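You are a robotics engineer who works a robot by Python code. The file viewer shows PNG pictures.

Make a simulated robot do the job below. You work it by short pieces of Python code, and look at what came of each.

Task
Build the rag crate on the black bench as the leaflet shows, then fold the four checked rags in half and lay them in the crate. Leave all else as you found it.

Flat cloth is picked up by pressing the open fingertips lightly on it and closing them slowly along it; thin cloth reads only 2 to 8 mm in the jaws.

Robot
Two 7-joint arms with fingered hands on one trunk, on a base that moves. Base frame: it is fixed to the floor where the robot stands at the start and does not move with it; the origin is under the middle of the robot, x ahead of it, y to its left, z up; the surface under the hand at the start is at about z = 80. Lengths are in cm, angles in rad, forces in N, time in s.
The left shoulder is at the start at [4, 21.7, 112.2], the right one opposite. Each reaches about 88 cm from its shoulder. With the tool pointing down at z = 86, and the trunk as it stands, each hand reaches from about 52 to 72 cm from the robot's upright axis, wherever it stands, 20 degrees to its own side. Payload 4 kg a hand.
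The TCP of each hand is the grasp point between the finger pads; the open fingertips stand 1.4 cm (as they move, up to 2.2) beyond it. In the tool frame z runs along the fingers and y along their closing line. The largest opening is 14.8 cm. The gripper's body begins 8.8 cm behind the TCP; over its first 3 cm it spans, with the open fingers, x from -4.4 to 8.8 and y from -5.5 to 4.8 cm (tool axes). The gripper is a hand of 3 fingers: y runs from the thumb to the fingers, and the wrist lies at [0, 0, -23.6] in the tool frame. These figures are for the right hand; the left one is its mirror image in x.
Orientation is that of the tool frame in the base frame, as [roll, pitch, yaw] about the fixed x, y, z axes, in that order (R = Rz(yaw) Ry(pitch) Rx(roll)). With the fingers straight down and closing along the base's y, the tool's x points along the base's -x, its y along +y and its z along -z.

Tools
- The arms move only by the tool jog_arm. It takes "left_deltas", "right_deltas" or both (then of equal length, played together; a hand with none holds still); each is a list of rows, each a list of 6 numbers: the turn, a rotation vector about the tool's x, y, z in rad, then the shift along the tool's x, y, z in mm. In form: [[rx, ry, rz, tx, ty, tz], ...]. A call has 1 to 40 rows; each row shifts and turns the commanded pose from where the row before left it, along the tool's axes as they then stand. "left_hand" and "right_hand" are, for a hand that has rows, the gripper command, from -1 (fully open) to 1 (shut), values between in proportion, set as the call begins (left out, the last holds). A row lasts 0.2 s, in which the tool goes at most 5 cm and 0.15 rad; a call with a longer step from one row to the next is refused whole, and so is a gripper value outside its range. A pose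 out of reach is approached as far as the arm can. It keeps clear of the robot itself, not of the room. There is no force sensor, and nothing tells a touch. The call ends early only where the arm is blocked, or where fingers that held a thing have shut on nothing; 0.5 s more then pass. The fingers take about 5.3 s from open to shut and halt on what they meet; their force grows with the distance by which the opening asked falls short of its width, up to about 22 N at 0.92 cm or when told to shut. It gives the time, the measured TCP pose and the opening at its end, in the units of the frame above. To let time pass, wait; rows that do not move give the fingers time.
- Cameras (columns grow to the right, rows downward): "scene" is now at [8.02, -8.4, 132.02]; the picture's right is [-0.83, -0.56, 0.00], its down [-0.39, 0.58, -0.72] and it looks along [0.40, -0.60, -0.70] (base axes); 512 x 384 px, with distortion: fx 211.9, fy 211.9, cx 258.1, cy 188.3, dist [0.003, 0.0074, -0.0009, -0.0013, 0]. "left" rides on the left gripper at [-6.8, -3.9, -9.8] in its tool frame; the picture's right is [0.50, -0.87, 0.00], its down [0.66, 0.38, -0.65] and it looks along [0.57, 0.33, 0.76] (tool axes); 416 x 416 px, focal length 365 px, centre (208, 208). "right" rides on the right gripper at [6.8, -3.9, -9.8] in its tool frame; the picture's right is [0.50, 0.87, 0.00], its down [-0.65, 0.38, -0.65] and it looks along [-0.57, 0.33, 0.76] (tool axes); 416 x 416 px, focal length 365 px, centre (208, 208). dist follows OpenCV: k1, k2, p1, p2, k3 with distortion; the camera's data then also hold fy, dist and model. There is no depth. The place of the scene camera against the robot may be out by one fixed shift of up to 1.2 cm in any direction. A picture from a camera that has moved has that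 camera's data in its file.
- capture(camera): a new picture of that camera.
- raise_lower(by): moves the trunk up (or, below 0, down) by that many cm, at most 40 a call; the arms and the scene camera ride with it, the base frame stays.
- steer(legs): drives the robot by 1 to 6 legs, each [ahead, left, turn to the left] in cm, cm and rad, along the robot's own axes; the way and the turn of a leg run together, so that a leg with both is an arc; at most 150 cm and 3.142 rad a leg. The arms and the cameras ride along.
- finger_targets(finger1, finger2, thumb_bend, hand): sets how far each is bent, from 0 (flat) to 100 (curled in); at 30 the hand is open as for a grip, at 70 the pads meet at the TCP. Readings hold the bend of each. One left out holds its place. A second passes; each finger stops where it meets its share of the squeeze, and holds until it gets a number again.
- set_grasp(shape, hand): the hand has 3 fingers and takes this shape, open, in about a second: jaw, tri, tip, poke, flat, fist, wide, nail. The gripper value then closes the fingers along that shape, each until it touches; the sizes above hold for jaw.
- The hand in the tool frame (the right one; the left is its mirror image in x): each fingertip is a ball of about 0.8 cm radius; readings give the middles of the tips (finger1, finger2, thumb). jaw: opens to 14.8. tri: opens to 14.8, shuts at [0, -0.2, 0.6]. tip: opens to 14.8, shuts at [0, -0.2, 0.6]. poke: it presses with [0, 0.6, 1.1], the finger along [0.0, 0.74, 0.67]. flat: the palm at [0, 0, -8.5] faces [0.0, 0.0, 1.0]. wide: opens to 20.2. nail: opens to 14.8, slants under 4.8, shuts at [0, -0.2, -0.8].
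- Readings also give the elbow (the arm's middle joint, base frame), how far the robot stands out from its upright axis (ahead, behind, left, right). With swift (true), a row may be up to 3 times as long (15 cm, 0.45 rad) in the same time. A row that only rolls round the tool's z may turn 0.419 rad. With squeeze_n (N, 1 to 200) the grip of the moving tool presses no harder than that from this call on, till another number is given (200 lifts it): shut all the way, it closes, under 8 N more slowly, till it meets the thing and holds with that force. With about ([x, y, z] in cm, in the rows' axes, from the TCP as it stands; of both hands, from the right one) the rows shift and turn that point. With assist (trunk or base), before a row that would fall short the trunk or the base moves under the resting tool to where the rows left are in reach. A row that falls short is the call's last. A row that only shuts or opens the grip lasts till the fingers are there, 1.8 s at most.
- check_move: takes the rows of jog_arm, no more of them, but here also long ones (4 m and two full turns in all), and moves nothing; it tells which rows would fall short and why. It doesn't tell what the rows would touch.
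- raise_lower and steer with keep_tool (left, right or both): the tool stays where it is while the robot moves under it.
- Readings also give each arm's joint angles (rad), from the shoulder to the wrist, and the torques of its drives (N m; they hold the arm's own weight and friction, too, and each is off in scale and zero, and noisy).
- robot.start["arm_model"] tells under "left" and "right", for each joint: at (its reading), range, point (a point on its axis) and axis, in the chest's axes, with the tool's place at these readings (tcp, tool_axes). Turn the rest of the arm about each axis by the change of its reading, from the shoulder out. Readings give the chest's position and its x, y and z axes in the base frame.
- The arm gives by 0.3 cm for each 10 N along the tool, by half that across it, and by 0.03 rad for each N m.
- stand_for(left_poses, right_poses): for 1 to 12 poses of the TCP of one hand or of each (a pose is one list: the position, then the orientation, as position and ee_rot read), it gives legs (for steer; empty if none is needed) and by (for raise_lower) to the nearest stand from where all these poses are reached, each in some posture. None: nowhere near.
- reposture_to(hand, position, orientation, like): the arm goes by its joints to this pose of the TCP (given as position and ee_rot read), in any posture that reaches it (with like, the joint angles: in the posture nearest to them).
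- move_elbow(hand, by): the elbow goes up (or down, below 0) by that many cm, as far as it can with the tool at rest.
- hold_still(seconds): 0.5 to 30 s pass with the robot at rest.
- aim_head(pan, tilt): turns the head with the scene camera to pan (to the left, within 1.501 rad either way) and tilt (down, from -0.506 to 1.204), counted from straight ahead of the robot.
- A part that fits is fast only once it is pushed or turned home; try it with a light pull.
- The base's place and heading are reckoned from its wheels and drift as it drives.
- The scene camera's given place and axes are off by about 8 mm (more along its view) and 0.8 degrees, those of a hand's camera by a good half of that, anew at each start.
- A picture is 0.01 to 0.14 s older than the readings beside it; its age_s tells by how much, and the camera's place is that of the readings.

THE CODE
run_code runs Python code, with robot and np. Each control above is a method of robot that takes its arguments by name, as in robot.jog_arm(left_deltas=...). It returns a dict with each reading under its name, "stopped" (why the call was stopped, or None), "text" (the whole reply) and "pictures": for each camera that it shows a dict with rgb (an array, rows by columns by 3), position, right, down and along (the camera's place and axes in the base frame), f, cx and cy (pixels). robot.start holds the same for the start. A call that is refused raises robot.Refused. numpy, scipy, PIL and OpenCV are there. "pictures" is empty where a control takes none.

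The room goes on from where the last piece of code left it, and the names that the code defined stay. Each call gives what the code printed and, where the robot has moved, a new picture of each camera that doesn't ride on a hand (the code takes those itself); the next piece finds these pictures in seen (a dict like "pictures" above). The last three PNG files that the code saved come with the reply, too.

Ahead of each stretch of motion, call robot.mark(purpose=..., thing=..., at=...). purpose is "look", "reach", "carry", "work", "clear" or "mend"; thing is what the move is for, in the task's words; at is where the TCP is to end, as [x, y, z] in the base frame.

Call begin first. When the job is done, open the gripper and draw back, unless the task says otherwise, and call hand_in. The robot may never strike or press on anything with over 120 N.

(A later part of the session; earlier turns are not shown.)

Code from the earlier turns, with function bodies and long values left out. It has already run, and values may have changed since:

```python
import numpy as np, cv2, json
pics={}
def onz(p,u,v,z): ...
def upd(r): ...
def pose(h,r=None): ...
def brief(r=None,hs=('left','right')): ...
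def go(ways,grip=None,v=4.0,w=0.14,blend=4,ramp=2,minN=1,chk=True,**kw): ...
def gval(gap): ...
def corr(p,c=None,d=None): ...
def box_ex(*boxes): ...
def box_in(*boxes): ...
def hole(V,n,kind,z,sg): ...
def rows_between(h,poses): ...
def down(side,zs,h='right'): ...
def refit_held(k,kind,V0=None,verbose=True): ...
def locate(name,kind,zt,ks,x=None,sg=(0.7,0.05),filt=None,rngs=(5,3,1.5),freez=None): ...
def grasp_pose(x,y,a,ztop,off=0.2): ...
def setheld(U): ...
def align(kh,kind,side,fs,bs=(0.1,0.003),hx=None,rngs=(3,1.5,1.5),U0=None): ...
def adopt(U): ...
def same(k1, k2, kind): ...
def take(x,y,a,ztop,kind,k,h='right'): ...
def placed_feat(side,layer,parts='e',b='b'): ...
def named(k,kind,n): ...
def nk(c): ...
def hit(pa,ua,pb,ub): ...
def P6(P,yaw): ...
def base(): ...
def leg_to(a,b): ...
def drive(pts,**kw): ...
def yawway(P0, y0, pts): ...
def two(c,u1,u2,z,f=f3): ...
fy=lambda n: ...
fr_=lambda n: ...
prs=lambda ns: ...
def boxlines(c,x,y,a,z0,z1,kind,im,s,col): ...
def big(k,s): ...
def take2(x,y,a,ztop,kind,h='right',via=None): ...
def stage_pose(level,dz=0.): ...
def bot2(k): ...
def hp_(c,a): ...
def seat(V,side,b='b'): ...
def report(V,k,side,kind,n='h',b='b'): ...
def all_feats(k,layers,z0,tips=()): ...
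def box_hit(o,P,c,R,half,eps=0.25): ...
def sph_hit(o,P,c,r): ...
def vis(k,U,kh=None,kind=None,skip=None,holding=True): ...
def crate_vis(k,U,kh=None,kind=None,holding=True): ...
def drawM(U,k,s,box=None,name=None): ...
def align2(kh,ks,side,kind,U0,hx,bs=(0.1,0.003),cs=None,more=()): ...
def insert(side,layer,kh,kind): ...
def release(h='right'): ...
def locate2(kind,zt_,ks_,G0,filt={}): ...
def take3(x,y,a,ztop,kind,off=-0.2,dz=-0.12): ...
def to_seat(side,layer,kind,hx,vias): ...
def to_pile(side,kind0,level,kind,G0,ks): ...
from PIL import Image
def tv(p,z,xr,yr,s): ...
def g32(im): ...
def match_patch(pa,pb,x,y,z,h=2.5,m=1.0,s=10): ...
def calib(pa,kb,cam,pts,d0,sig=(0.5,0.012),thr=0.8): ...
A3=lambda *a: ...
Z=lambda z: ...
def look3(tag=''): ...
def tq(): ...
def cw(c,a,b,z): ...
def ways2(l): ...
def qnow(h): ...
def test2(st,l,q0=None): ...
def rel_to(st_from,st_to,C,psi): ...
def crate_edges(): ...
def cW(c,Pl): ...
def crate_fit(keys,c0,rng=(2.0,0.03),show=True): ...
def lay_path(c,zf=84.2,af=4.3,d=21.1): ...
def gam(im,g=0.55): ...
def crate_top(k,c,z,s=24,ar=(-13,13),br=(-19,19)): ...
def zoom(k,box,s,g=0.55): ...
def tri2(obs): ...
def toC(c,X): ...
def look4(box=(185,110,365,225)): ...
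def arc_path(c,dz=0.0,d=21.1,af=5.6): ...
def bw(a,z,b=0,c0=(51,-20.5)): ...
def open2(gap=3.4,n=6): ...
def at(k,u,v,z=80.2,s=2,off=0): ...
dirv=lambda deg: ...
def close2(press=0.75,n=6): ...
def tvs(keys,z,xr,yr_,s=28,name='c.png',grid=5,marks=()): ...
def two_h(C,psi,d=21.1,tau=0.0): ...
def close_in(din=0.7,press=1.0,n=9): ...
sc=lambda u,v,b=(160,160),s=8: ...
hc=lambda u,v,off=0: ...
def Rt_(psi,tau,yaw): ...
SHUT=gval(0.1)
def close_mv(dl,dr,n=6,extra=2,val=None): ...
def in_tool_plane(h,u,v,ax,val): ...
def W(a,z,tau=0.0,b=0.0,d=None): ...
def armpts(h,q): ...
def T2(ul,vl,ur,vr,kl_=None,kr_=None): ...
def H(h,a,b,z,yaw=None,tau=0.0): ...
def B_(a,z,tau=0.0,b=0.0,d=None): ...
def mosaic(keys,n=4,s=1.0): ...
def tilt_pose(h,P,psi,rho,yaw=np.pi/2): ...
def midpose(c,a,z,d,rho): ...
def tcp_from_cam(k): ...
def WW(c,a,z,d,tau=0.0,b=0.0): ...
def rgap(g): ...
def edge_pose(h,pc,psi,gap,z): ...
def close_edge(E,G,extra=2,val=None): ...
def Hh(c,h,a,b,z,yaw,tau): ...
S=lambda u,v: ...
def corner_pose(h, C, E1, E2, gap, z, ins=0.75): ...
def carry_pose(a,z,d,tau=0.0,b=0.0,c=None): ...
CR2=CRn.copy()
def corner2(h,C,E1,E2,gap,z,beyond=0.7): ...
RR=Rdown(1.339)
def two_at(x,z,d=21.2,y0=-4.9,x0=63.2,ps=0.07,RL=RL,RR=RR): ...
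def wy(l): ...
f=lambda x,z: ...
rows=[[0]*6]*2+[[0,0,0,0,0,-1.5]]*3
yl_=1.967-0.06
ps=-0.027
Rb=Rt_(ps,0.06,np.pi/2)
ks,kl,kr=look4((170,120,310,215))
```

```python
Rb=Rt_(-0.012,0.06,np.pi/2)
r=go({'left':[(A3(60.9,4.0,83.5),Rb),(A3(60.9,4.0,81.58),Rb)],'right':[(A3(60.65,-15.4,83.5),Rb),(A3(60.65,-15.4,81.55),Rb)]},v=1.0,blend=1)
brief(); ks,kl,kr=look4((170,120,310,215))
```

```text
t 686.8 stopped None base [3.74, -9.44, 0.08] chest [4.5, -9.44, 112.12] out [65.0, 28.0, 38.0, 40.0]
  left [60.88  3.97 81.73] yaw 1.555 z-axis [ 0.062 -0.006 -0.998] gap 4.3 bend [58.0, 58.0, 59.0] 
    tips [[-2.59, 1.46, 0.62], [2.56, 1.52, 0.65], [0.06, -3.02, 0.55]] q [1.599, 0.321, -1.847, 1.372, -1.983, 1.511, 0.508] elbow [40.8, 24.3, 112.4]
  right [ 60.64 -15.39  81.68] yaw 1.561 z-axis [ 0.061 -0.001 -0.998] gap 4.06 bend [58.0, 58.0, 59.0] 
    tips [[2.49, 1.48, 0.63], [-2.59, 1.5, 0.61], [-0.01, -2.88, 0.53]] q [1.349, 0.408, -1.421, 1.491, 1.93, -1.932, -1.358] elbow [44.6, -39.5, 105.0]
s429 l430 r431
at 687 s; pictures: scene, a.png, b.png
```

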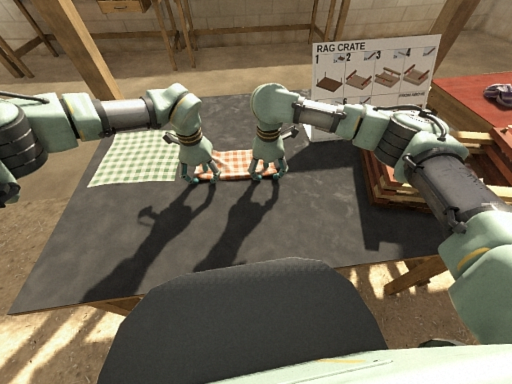

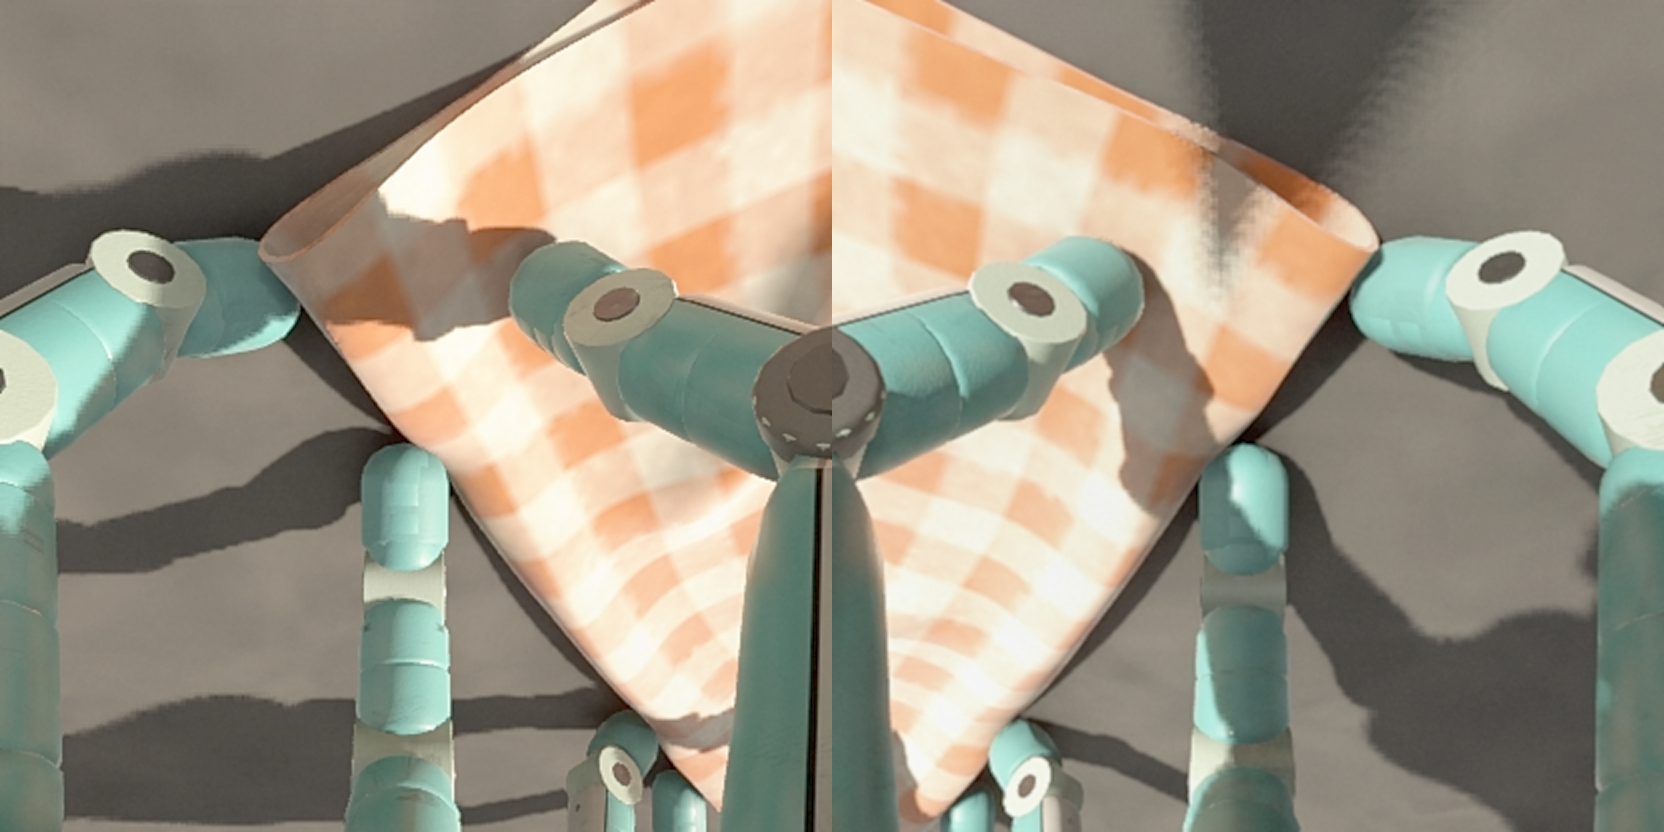

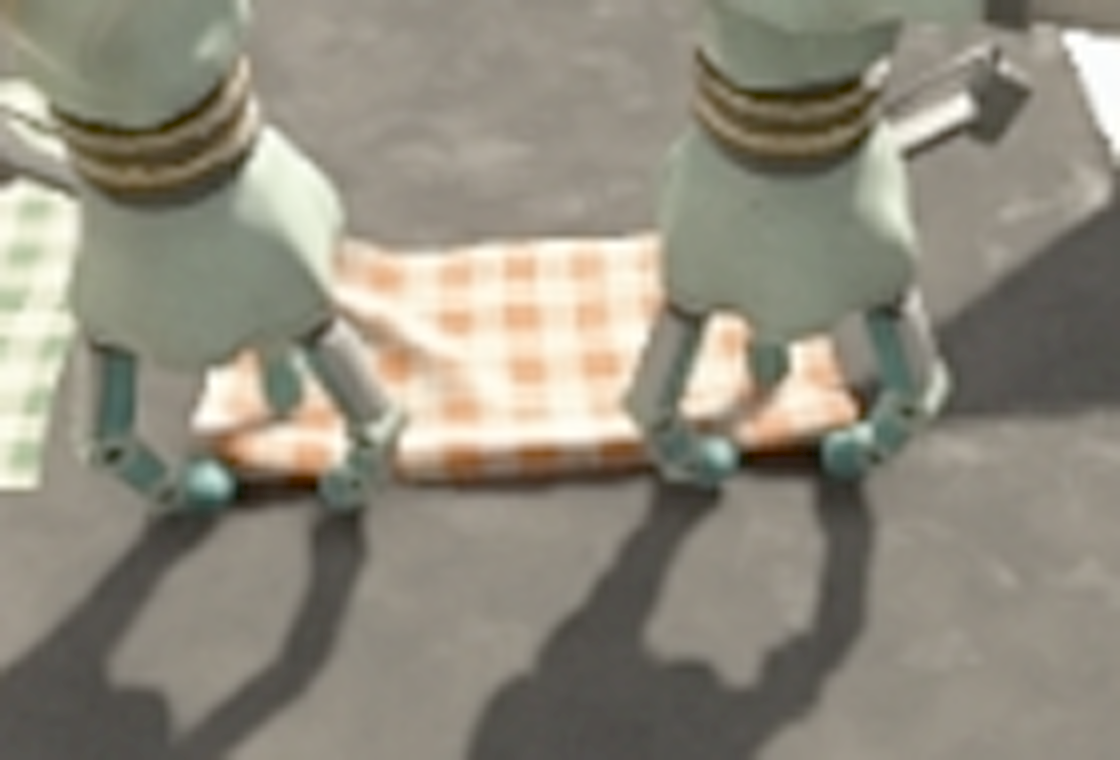

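```python
r=upd(robot.jog_arm(left_deltas=[[0]*6]*9,right_deltas=[[0]*6]*9,left_hand=SHUT,right_hand=SHUT,squeeze_n=12))
brief(); ks,kl,kr=look4((170,120,310,215))
```

```text
t 690.7 stopped None base [3.75, -9.44, 0.08] chest [4.48, -9.46, 112.12] out [64.0, 28.0, 38.0, 40.0]
  left [60.85  3.73 81.83] yaw 1.552 z-axis [ 0.062 -0.012 -0.998] gap 0.0 bend [69.0, 69.0, 70.0] 
    tips [[-0.79, 0.72, 0.59], [0.94, 0.63, 0.64], [-0.02, -0.7, 0.61]] q [1.599, 0.321, -1.843, 1.372, -1.981, 1.51, 0.506] elbow [40.8, 24.2, 112.4]
  right [ 60.64 -15.27  81.75] yaw 1.561 z-axis [ 0.063  0.003 -0.998] gap 0.0 bend [68.0, 70.0, 70.0] 
    tips [[0.74, 0.74, 0.65], [-0.59, 0.46, 0.76], [0.01, -0.67, 0.71]] q [1.349, 0.407, -1.419, 1.491, 1.929, -1.93, -1.358] elbow [44.6, -39.5, 105.0]
s432 l433 r434
at 691 s; pictures: scene, a.png, b.png
```

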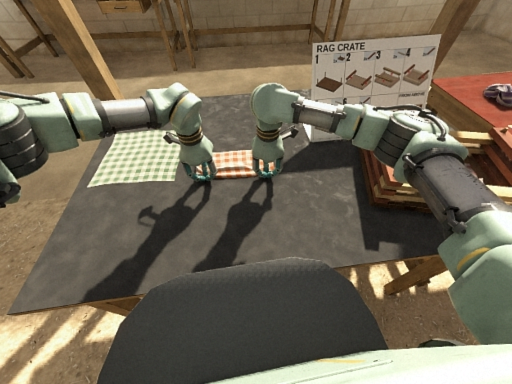

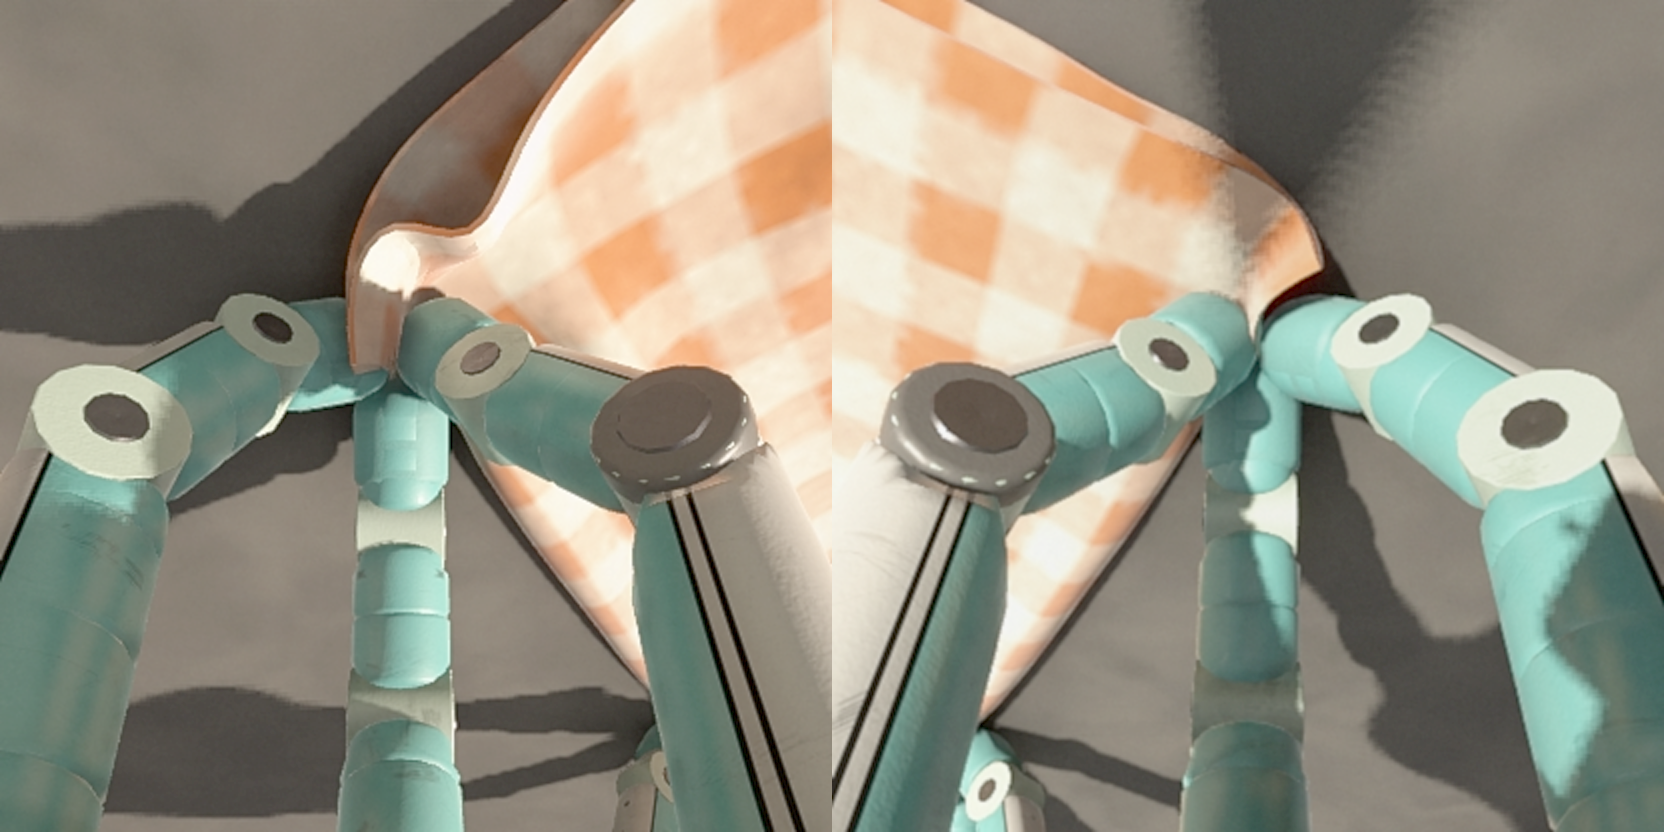

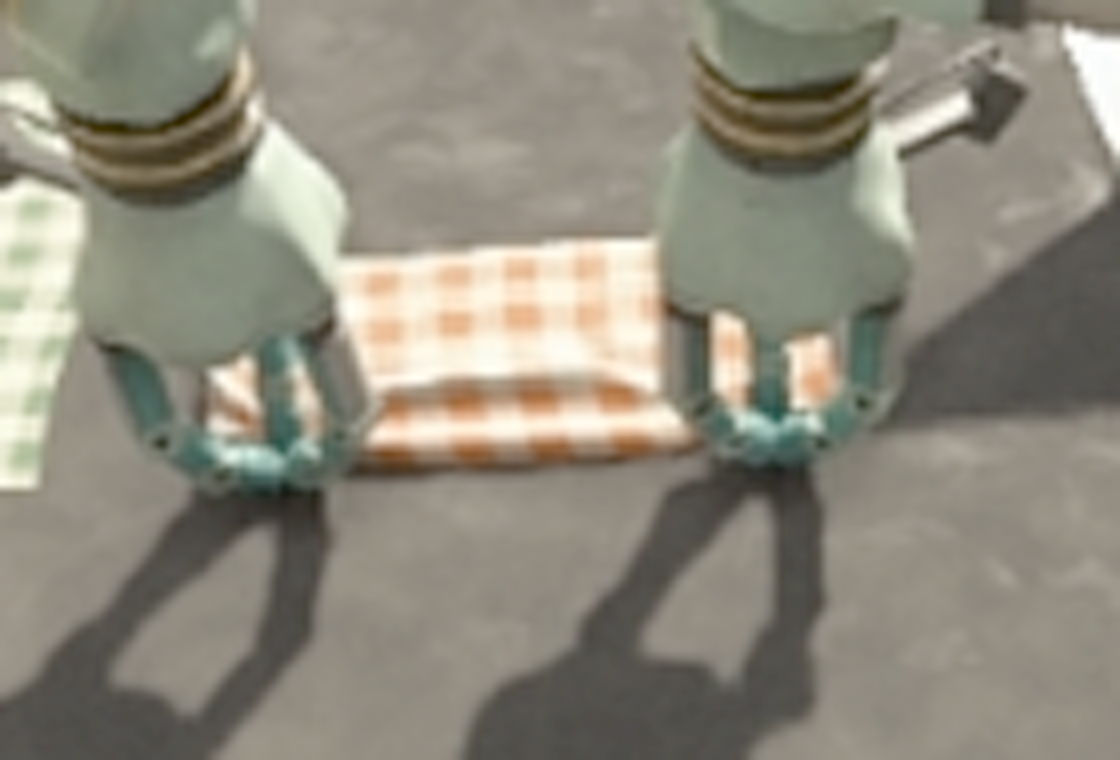

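```python
robot.mark(purpose='carry',thing='orange checked rag (folded)',at=[61.8,3.7,85.5])
r=go({'left':[(A3(61.8,3.5,85.5),Rb)],'right':[(A3(61.6,-15.1,85.4),Rb)]},v=0.9)
brief(); ks,kl,kr=look4((170,120,310,215))
```

```text
t 692.5 stopped None base [3.75, -9.44, 0.08] chest [4.57, -9.43, 112.11] out [65.0, 28.0, 37.0, 40.0]
  left [61.92  3.68 85.22] yaw 1.559 z-axis [ 0.051  0.004 -0.999] gap 0.0 bend [69.0, 71.0, 70.0] 
    tips [[-0.67, 0.75, 0.59], [0.61, 0.54, 0.38], [-0.01, -0.56, 0.7]] q [1.662, 0.291, -1.843, 1.314, -1.939, 1.581, 0.442] elbow [41.0, 23.2, 114.6]
  right [ 61.59 -15.17  85.24] yaw 1.561 z-axis [ 0.062  0.001 -0.998] gap 0.0 bend [68.0, 70.0, 70.0] 
    tips [[0.68, 0.67, 0.72], [-0.59, 0.46, 0.76], [0.01, -0.67, 0.71]] q [1.422, 0.398, -1.421, 1.463, 2.014, -1.979, -1.349] elbow [45.2, -39.1, 107.5]
s435 l436 r437
at 694 s; pictures: scene, a.png, b.png
```

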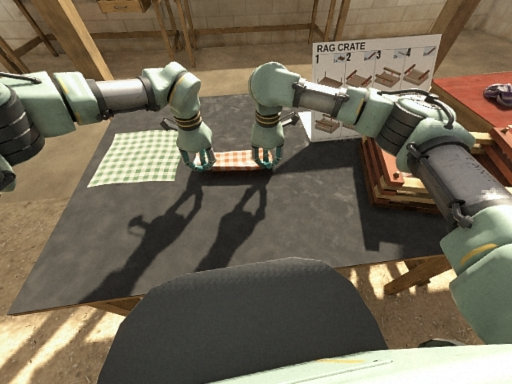

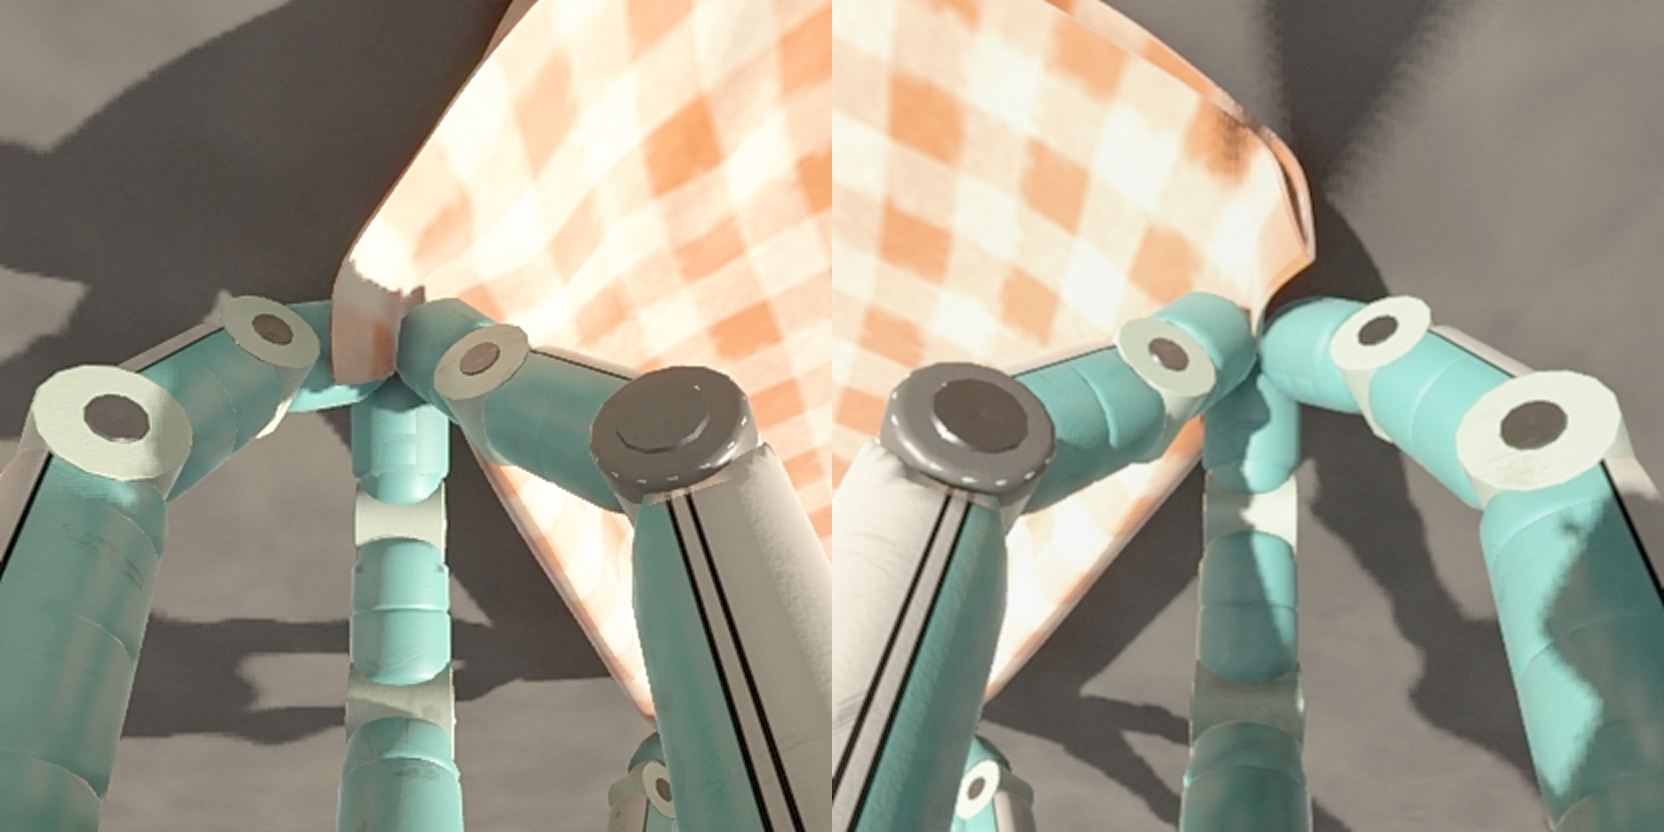

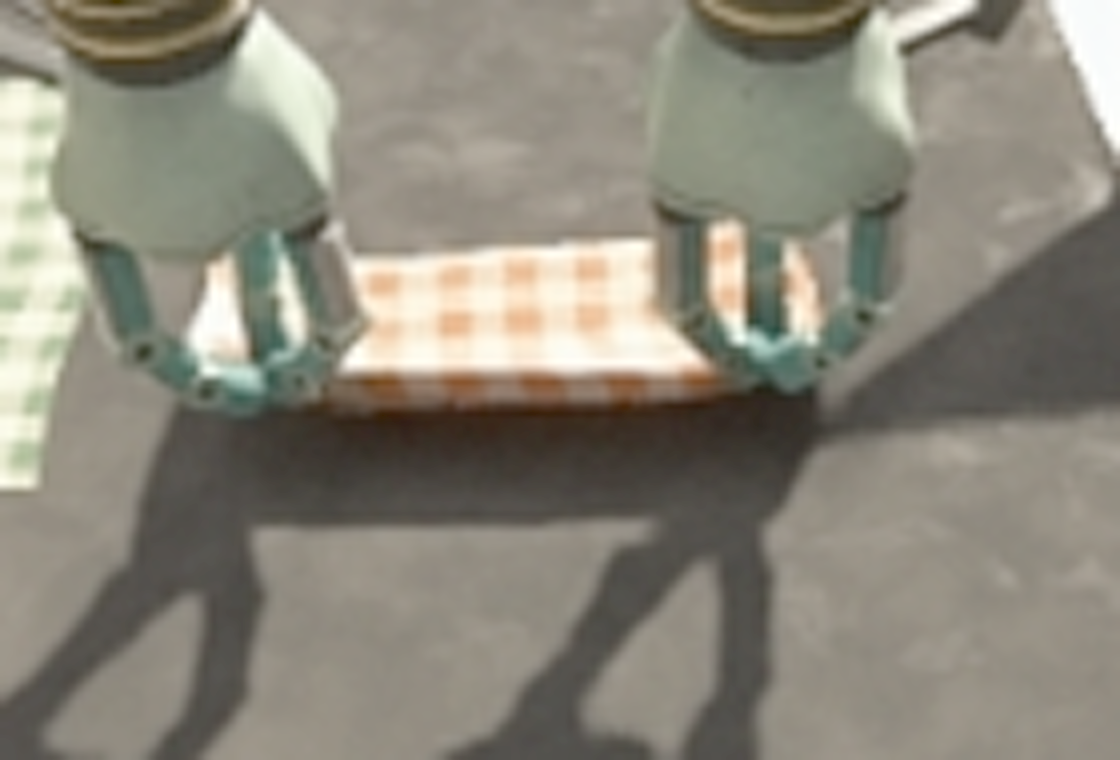

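```python
STAND=np.array([6.7,-38.9,-0.338]); DSP=18.9
cp=carry_pose(4.0,108.0,DSP,0.1); print(cp)
robot.mark(purpose='carry',thing='orange checked rag (folded)',at=[float(x) for x in cw(CR2,4.0,0,108)])
r=go(ways2([(A3(64.5,-6.2,92.5),0.0,DSP,0.06),(A3(64.0,-8.0,99.5),0.07,DSP,0.08),cp]),v=2.5)
ks,kl,kr=look4((185,60,335,205)); brief()
```

```text
(array([ 62.264, -12.432, 108.   ]), np.float64(0.19200701328847908), 18.9, 0.1)
s438 l439 r440
t 697.6 stopped None base [3.75, -9.44, 0.08] chest [4.57, -9.5, 112.11] out [64.0, 28.0, 30.0, 42.0]
  left [ 60.38  -3.17 107.97] yaw 1.765 z-axis [ 0.099  0.024 -0.995] gap 0.0 bend [69.0, 71.0, 70.0] 
    tips [[-0.72, 0.59, 0.68], [0.43, 0.52, 0.36], [-0.01, -0.56, 0.7]] q [2.054, 0.122, -1.784, 1.166, -1.798, 1.934, 0.483] elbow [38.6, 16.7, 128.7]
  right [ 64.14 -21.68 108.06] yaw 1.758 z-axis [ 0.094  0.016 -0.995] gap 0.0 bend [68.0, 70.0, 70.0] 
    tips [[0.68, 0.67, 0.72], [-0.64, 0.38, 0.74], [0.01, -0.67, 0.71]] q [1.852, 0.454, -1.41, 1.258, 2.524, -2.334, -1.548] elbow [43.5, -41.2, 122.1]
at 699 s; pictures: scene, a.png, b.png
```

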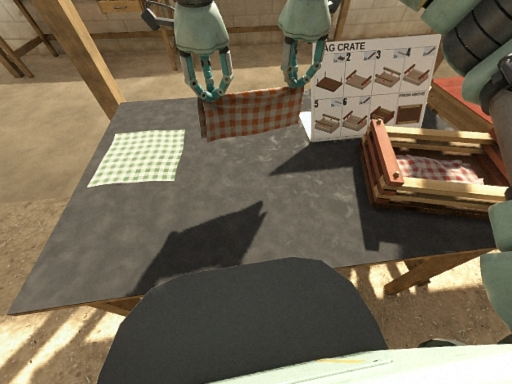

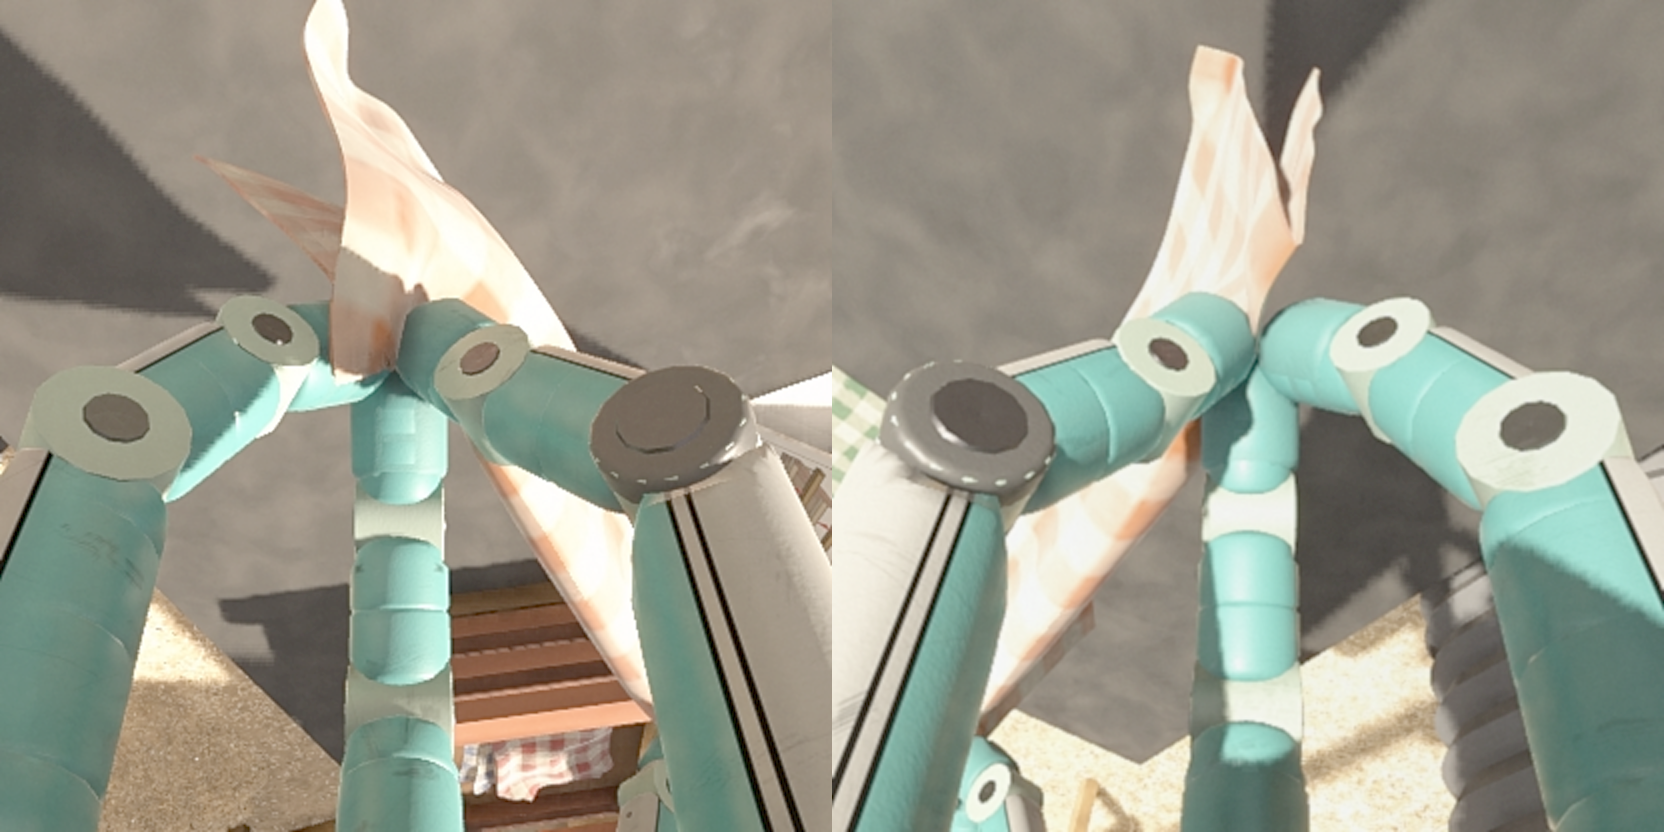

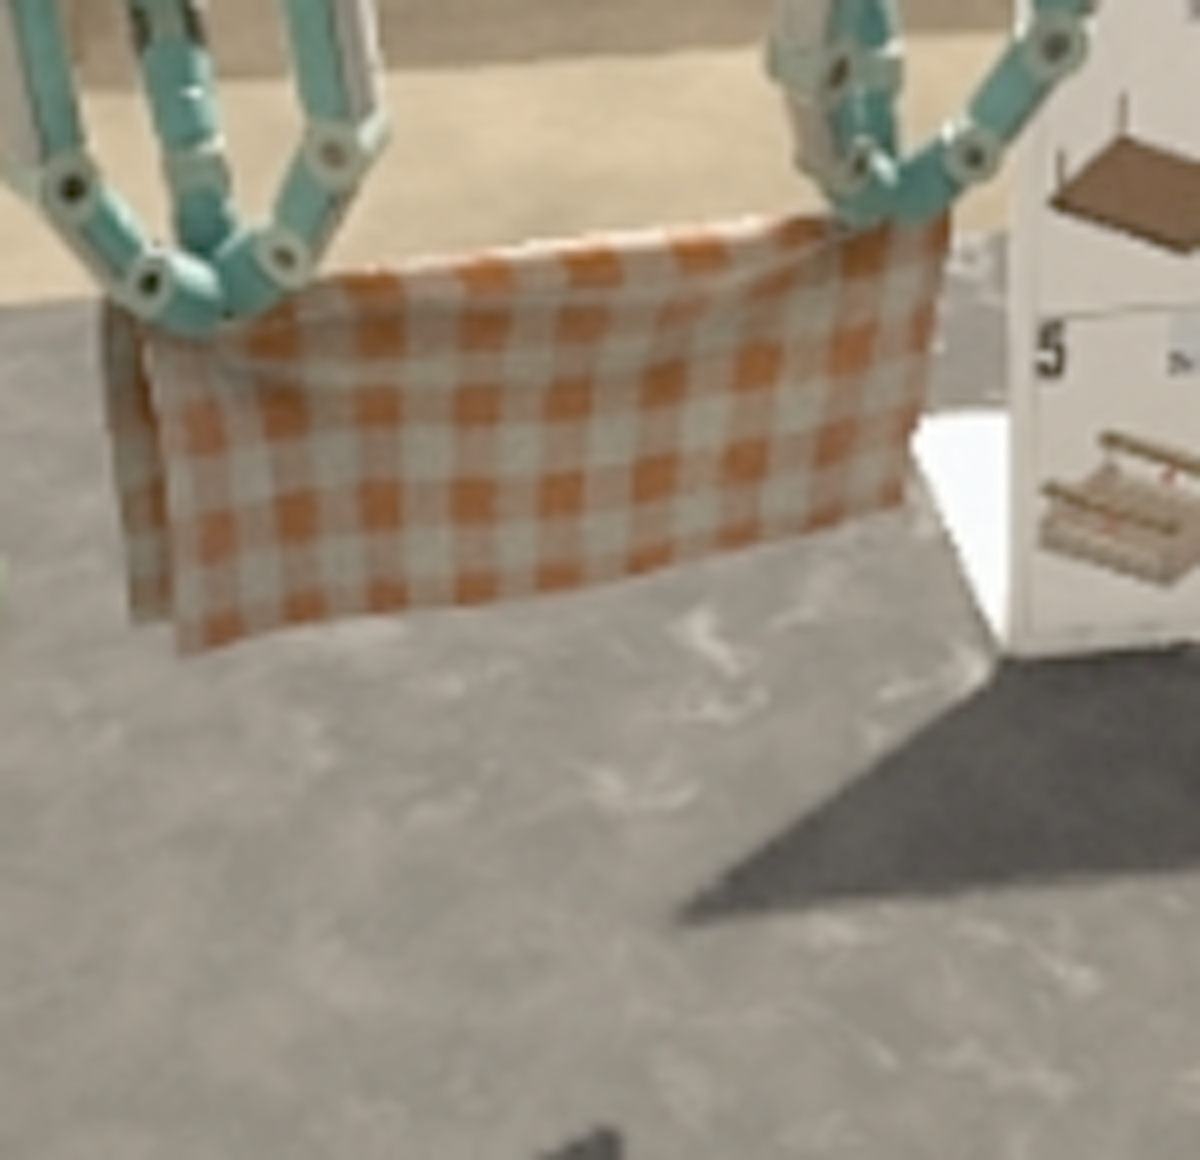

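```python
b0=(185,60); Cc=(cp[0][0],cp[0][1],cp[1])
for nm,obs in dict(nl=[(ks,*sc(182,655,b0)),(kl,*hc(195,157))],fl=[(ks,*sc(135,622,b0)),(kl,*hc(318,-3))],nr=[(ks,*sc(903,505,b0)),(kr,*hc(1317,68,832))]).items():
    X,e=tri2(obs); print(nm,toC(Cc,X).round(1),round(e,2))
for z in (93.5,94.5,95.5): print(z,toC(Cc,at(kr,1200,46,z,off=832)).round(1),toC(Cc,at(kr,1240,60,z,off=832)).round(1))
print([toC(Cc,onz(corr(pics[ks]),*sc(u,v,b0),95.5)).round(1) for u,v in [(300,620),(480,603),(640,570),(780,535)]])
```

```text
nl [-3.7 12.6 97.9] 0.03
fl [ 1.1 13.9 95.8] 0.09
nr [  0.5 -12.   95.7] 0.1
93.5 [  3.6 -10.3  93.5] [  2.3 -10.6  93.5]
94.5 [  3.6 -10.6  94.5] [  2.4 -10.8  94.5]
95.5 [  3.6 -10.8  95.5] [  2.4 -11.1  95.5]
[array([ 0.1,  8.9, 95.5]), array([-0.6,  3.1, 95.5]), array([-0.3, -2.3, 95.5]), array([ 0.3, -7.4, 95.5])]
at 699 s; pictures: none, as the robot has not moved
```

```python
r=drive([tuple(STAND)])
ks,kl,kr=nk('scene'),nk('left'),nk('right')
CRn=crate_fit([ks,kl,kr],CR2); brief()
Image.fromarray(np.hstack([zoom(k,(0,0,416,416),2,0.7) for k in (kl,kr)])).save('a.png')
Image.fromarray(zoom(ks,(185,70,335,205),8,0.6)).save('b.png'); print(ks,kl,kr,CRn)
for h in ('left','right'): print(h,toC(CRn,pose(h)[0]).round(2))
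```

```text
[[  6.764 -29.047  -0.418]]
[(np.float64(254.9), array([ 54.967, -64.425,  -0.223])), (np.float64(254.9), array([ 54.968, -64.425,  -0.223])), (np.float64(254.9), array([ 54.968, -64.426,  -0.223])), (np.float64(254.7), array([ 54.976, -64.409,  -0.222]))] shift [-0.096  0.066  0.003]
t 704.5 stopped None base [7.12, -38.42, -0.323] chest [7.74, -38.99, 112.11] out [64.0, 28.0, 30.0, 43.0]
  left [ 61.39 -55.59 107.93] yaw 1.351 z-axis [ 0.1   -0.015 -0.995] gap 0.0 bend [69.0, 71.0, 70.0] 
    tips [[-0.72, 0.59, 0.68], [0.62, 0.45, 0.38], [-0.01, -0.56, 0.7]] q [2.054, 0.12, -1.784, 1.166, -1.798, 1.936, 0.483] elbow [49.4, -28.5, 128.7]
  right [ 57.4  -74.03 107.96] yaw 1.348 z-axis [ 0.093 -0.024 -0.995] gap 0.0 bend [68.0, 70.0, 70.0] 
    tips [[0.68, 0.67, 0.72], [-0.48, 0.49, 0.66], [0.01, -0.67, 0.71]] q [1.85, 0.456, -1.41, 1.264, 2.522, -2.334, -1.548] elbow [30.7, -83.6, 122.1]
s441 l442 r443 [ 54.967 -64.425  -0.223]
left [  4.31  10.04 107.93]
right [  4.5   -8.83 107.96]
at 706 s; pictures: scene, c.png, a.png, b.png
```

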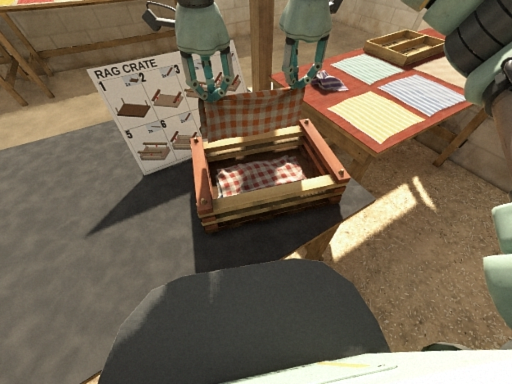

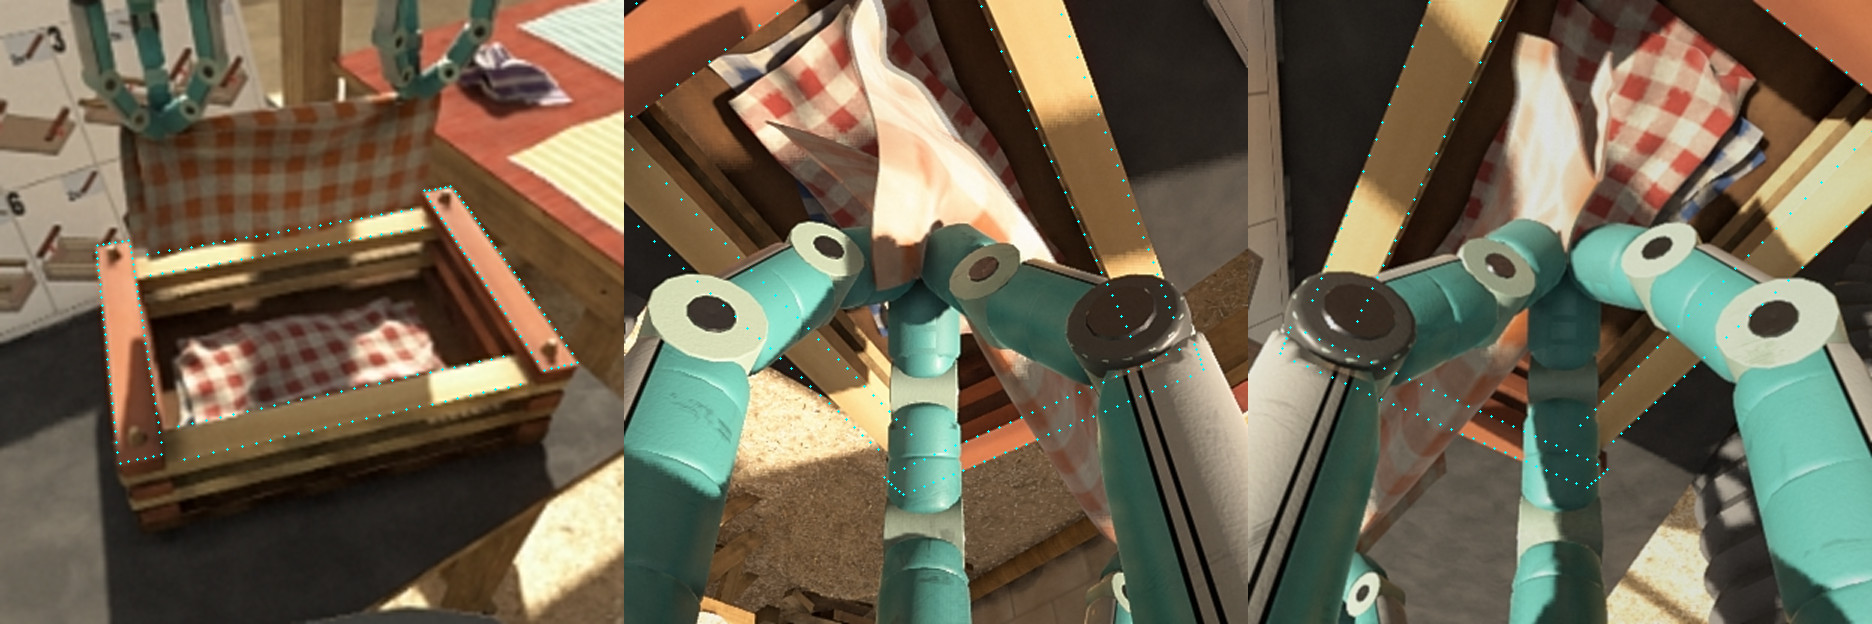

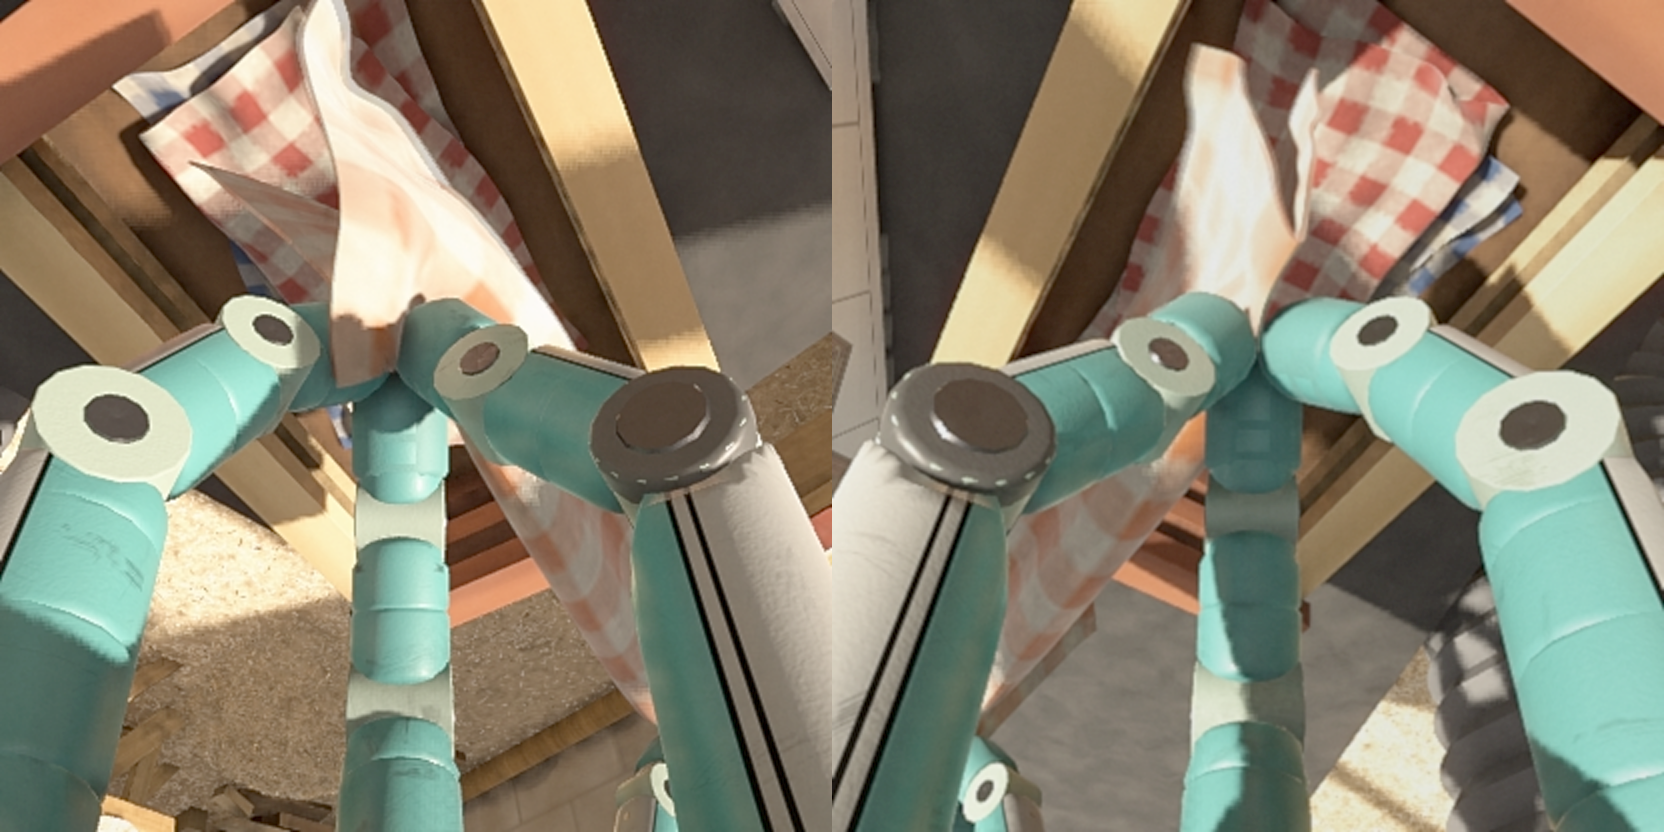

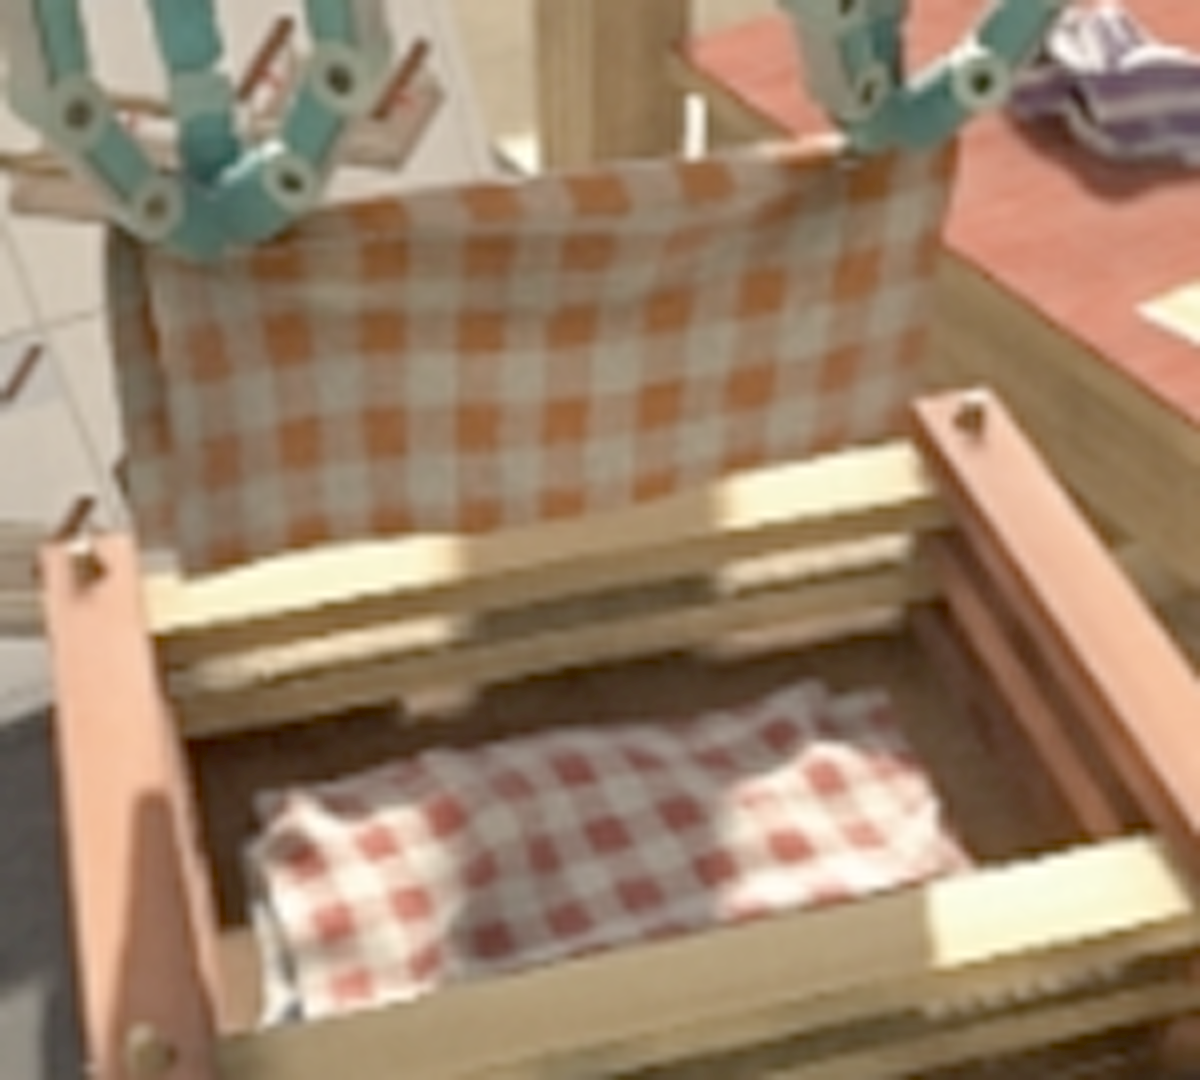

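```python
CR2=CRn.copy(); psi=CR2[2]; bb=-0.8
robot.mark(purpose='carry',thing='orange checked rag (folded)',at=[float(x) for x in cw(CR2,-4.3,bb,86.0)])
r=go(ways2([W(4.2,102.0,0.2,bb),W(4.6,98.0,0.35,bb),W(7.0,96.0,0.48,bb)]),v=2.0,blend=1.5)
ks,kl,kr=look4((185,95,335,205)); brief()
```

```text
s444 l445 r446
t 708.4 stopped None base [7.12, -38.4, -0.323] chest [7.73, -38.84, 112.12] out [65.0, 28.0, 32.0, 49.0]
  left [ 63.69 -57.38  95.99] yaw 1.351 z-axis [ 0.448 -0.105 -0.888] gap 0.0 bend [69.0, 71.0, 70.0] 
    tips [[-0.72, 0.59, 0.68], [0.42, 0.52, 0.42], [0.05, -0.75, 0.71]] q [1.873, 0.178, -1.845, 1.59, -2.229, 1.569, 1.101] elbow [52.3, -27.1, 122.3]
  right [ 59.48 -75.79  96.06] yaw 1.348 z-axis [ 0.446 -0.106 -0.889] gap 0.0 bend [68.0, 70.0, 70.0] 
    tips [[0.68, 0.67, 0.72], [-0.48, 0.49, 0.66], [-0.01, -0.72, 0.81]] q [1.433, 0.641, -1.192, 1.745, 1.749, -1.948, -1.606] elbow [26.9, -88.8, 109.1]
at 710 s; pictures: scene, a.png, b.png
```

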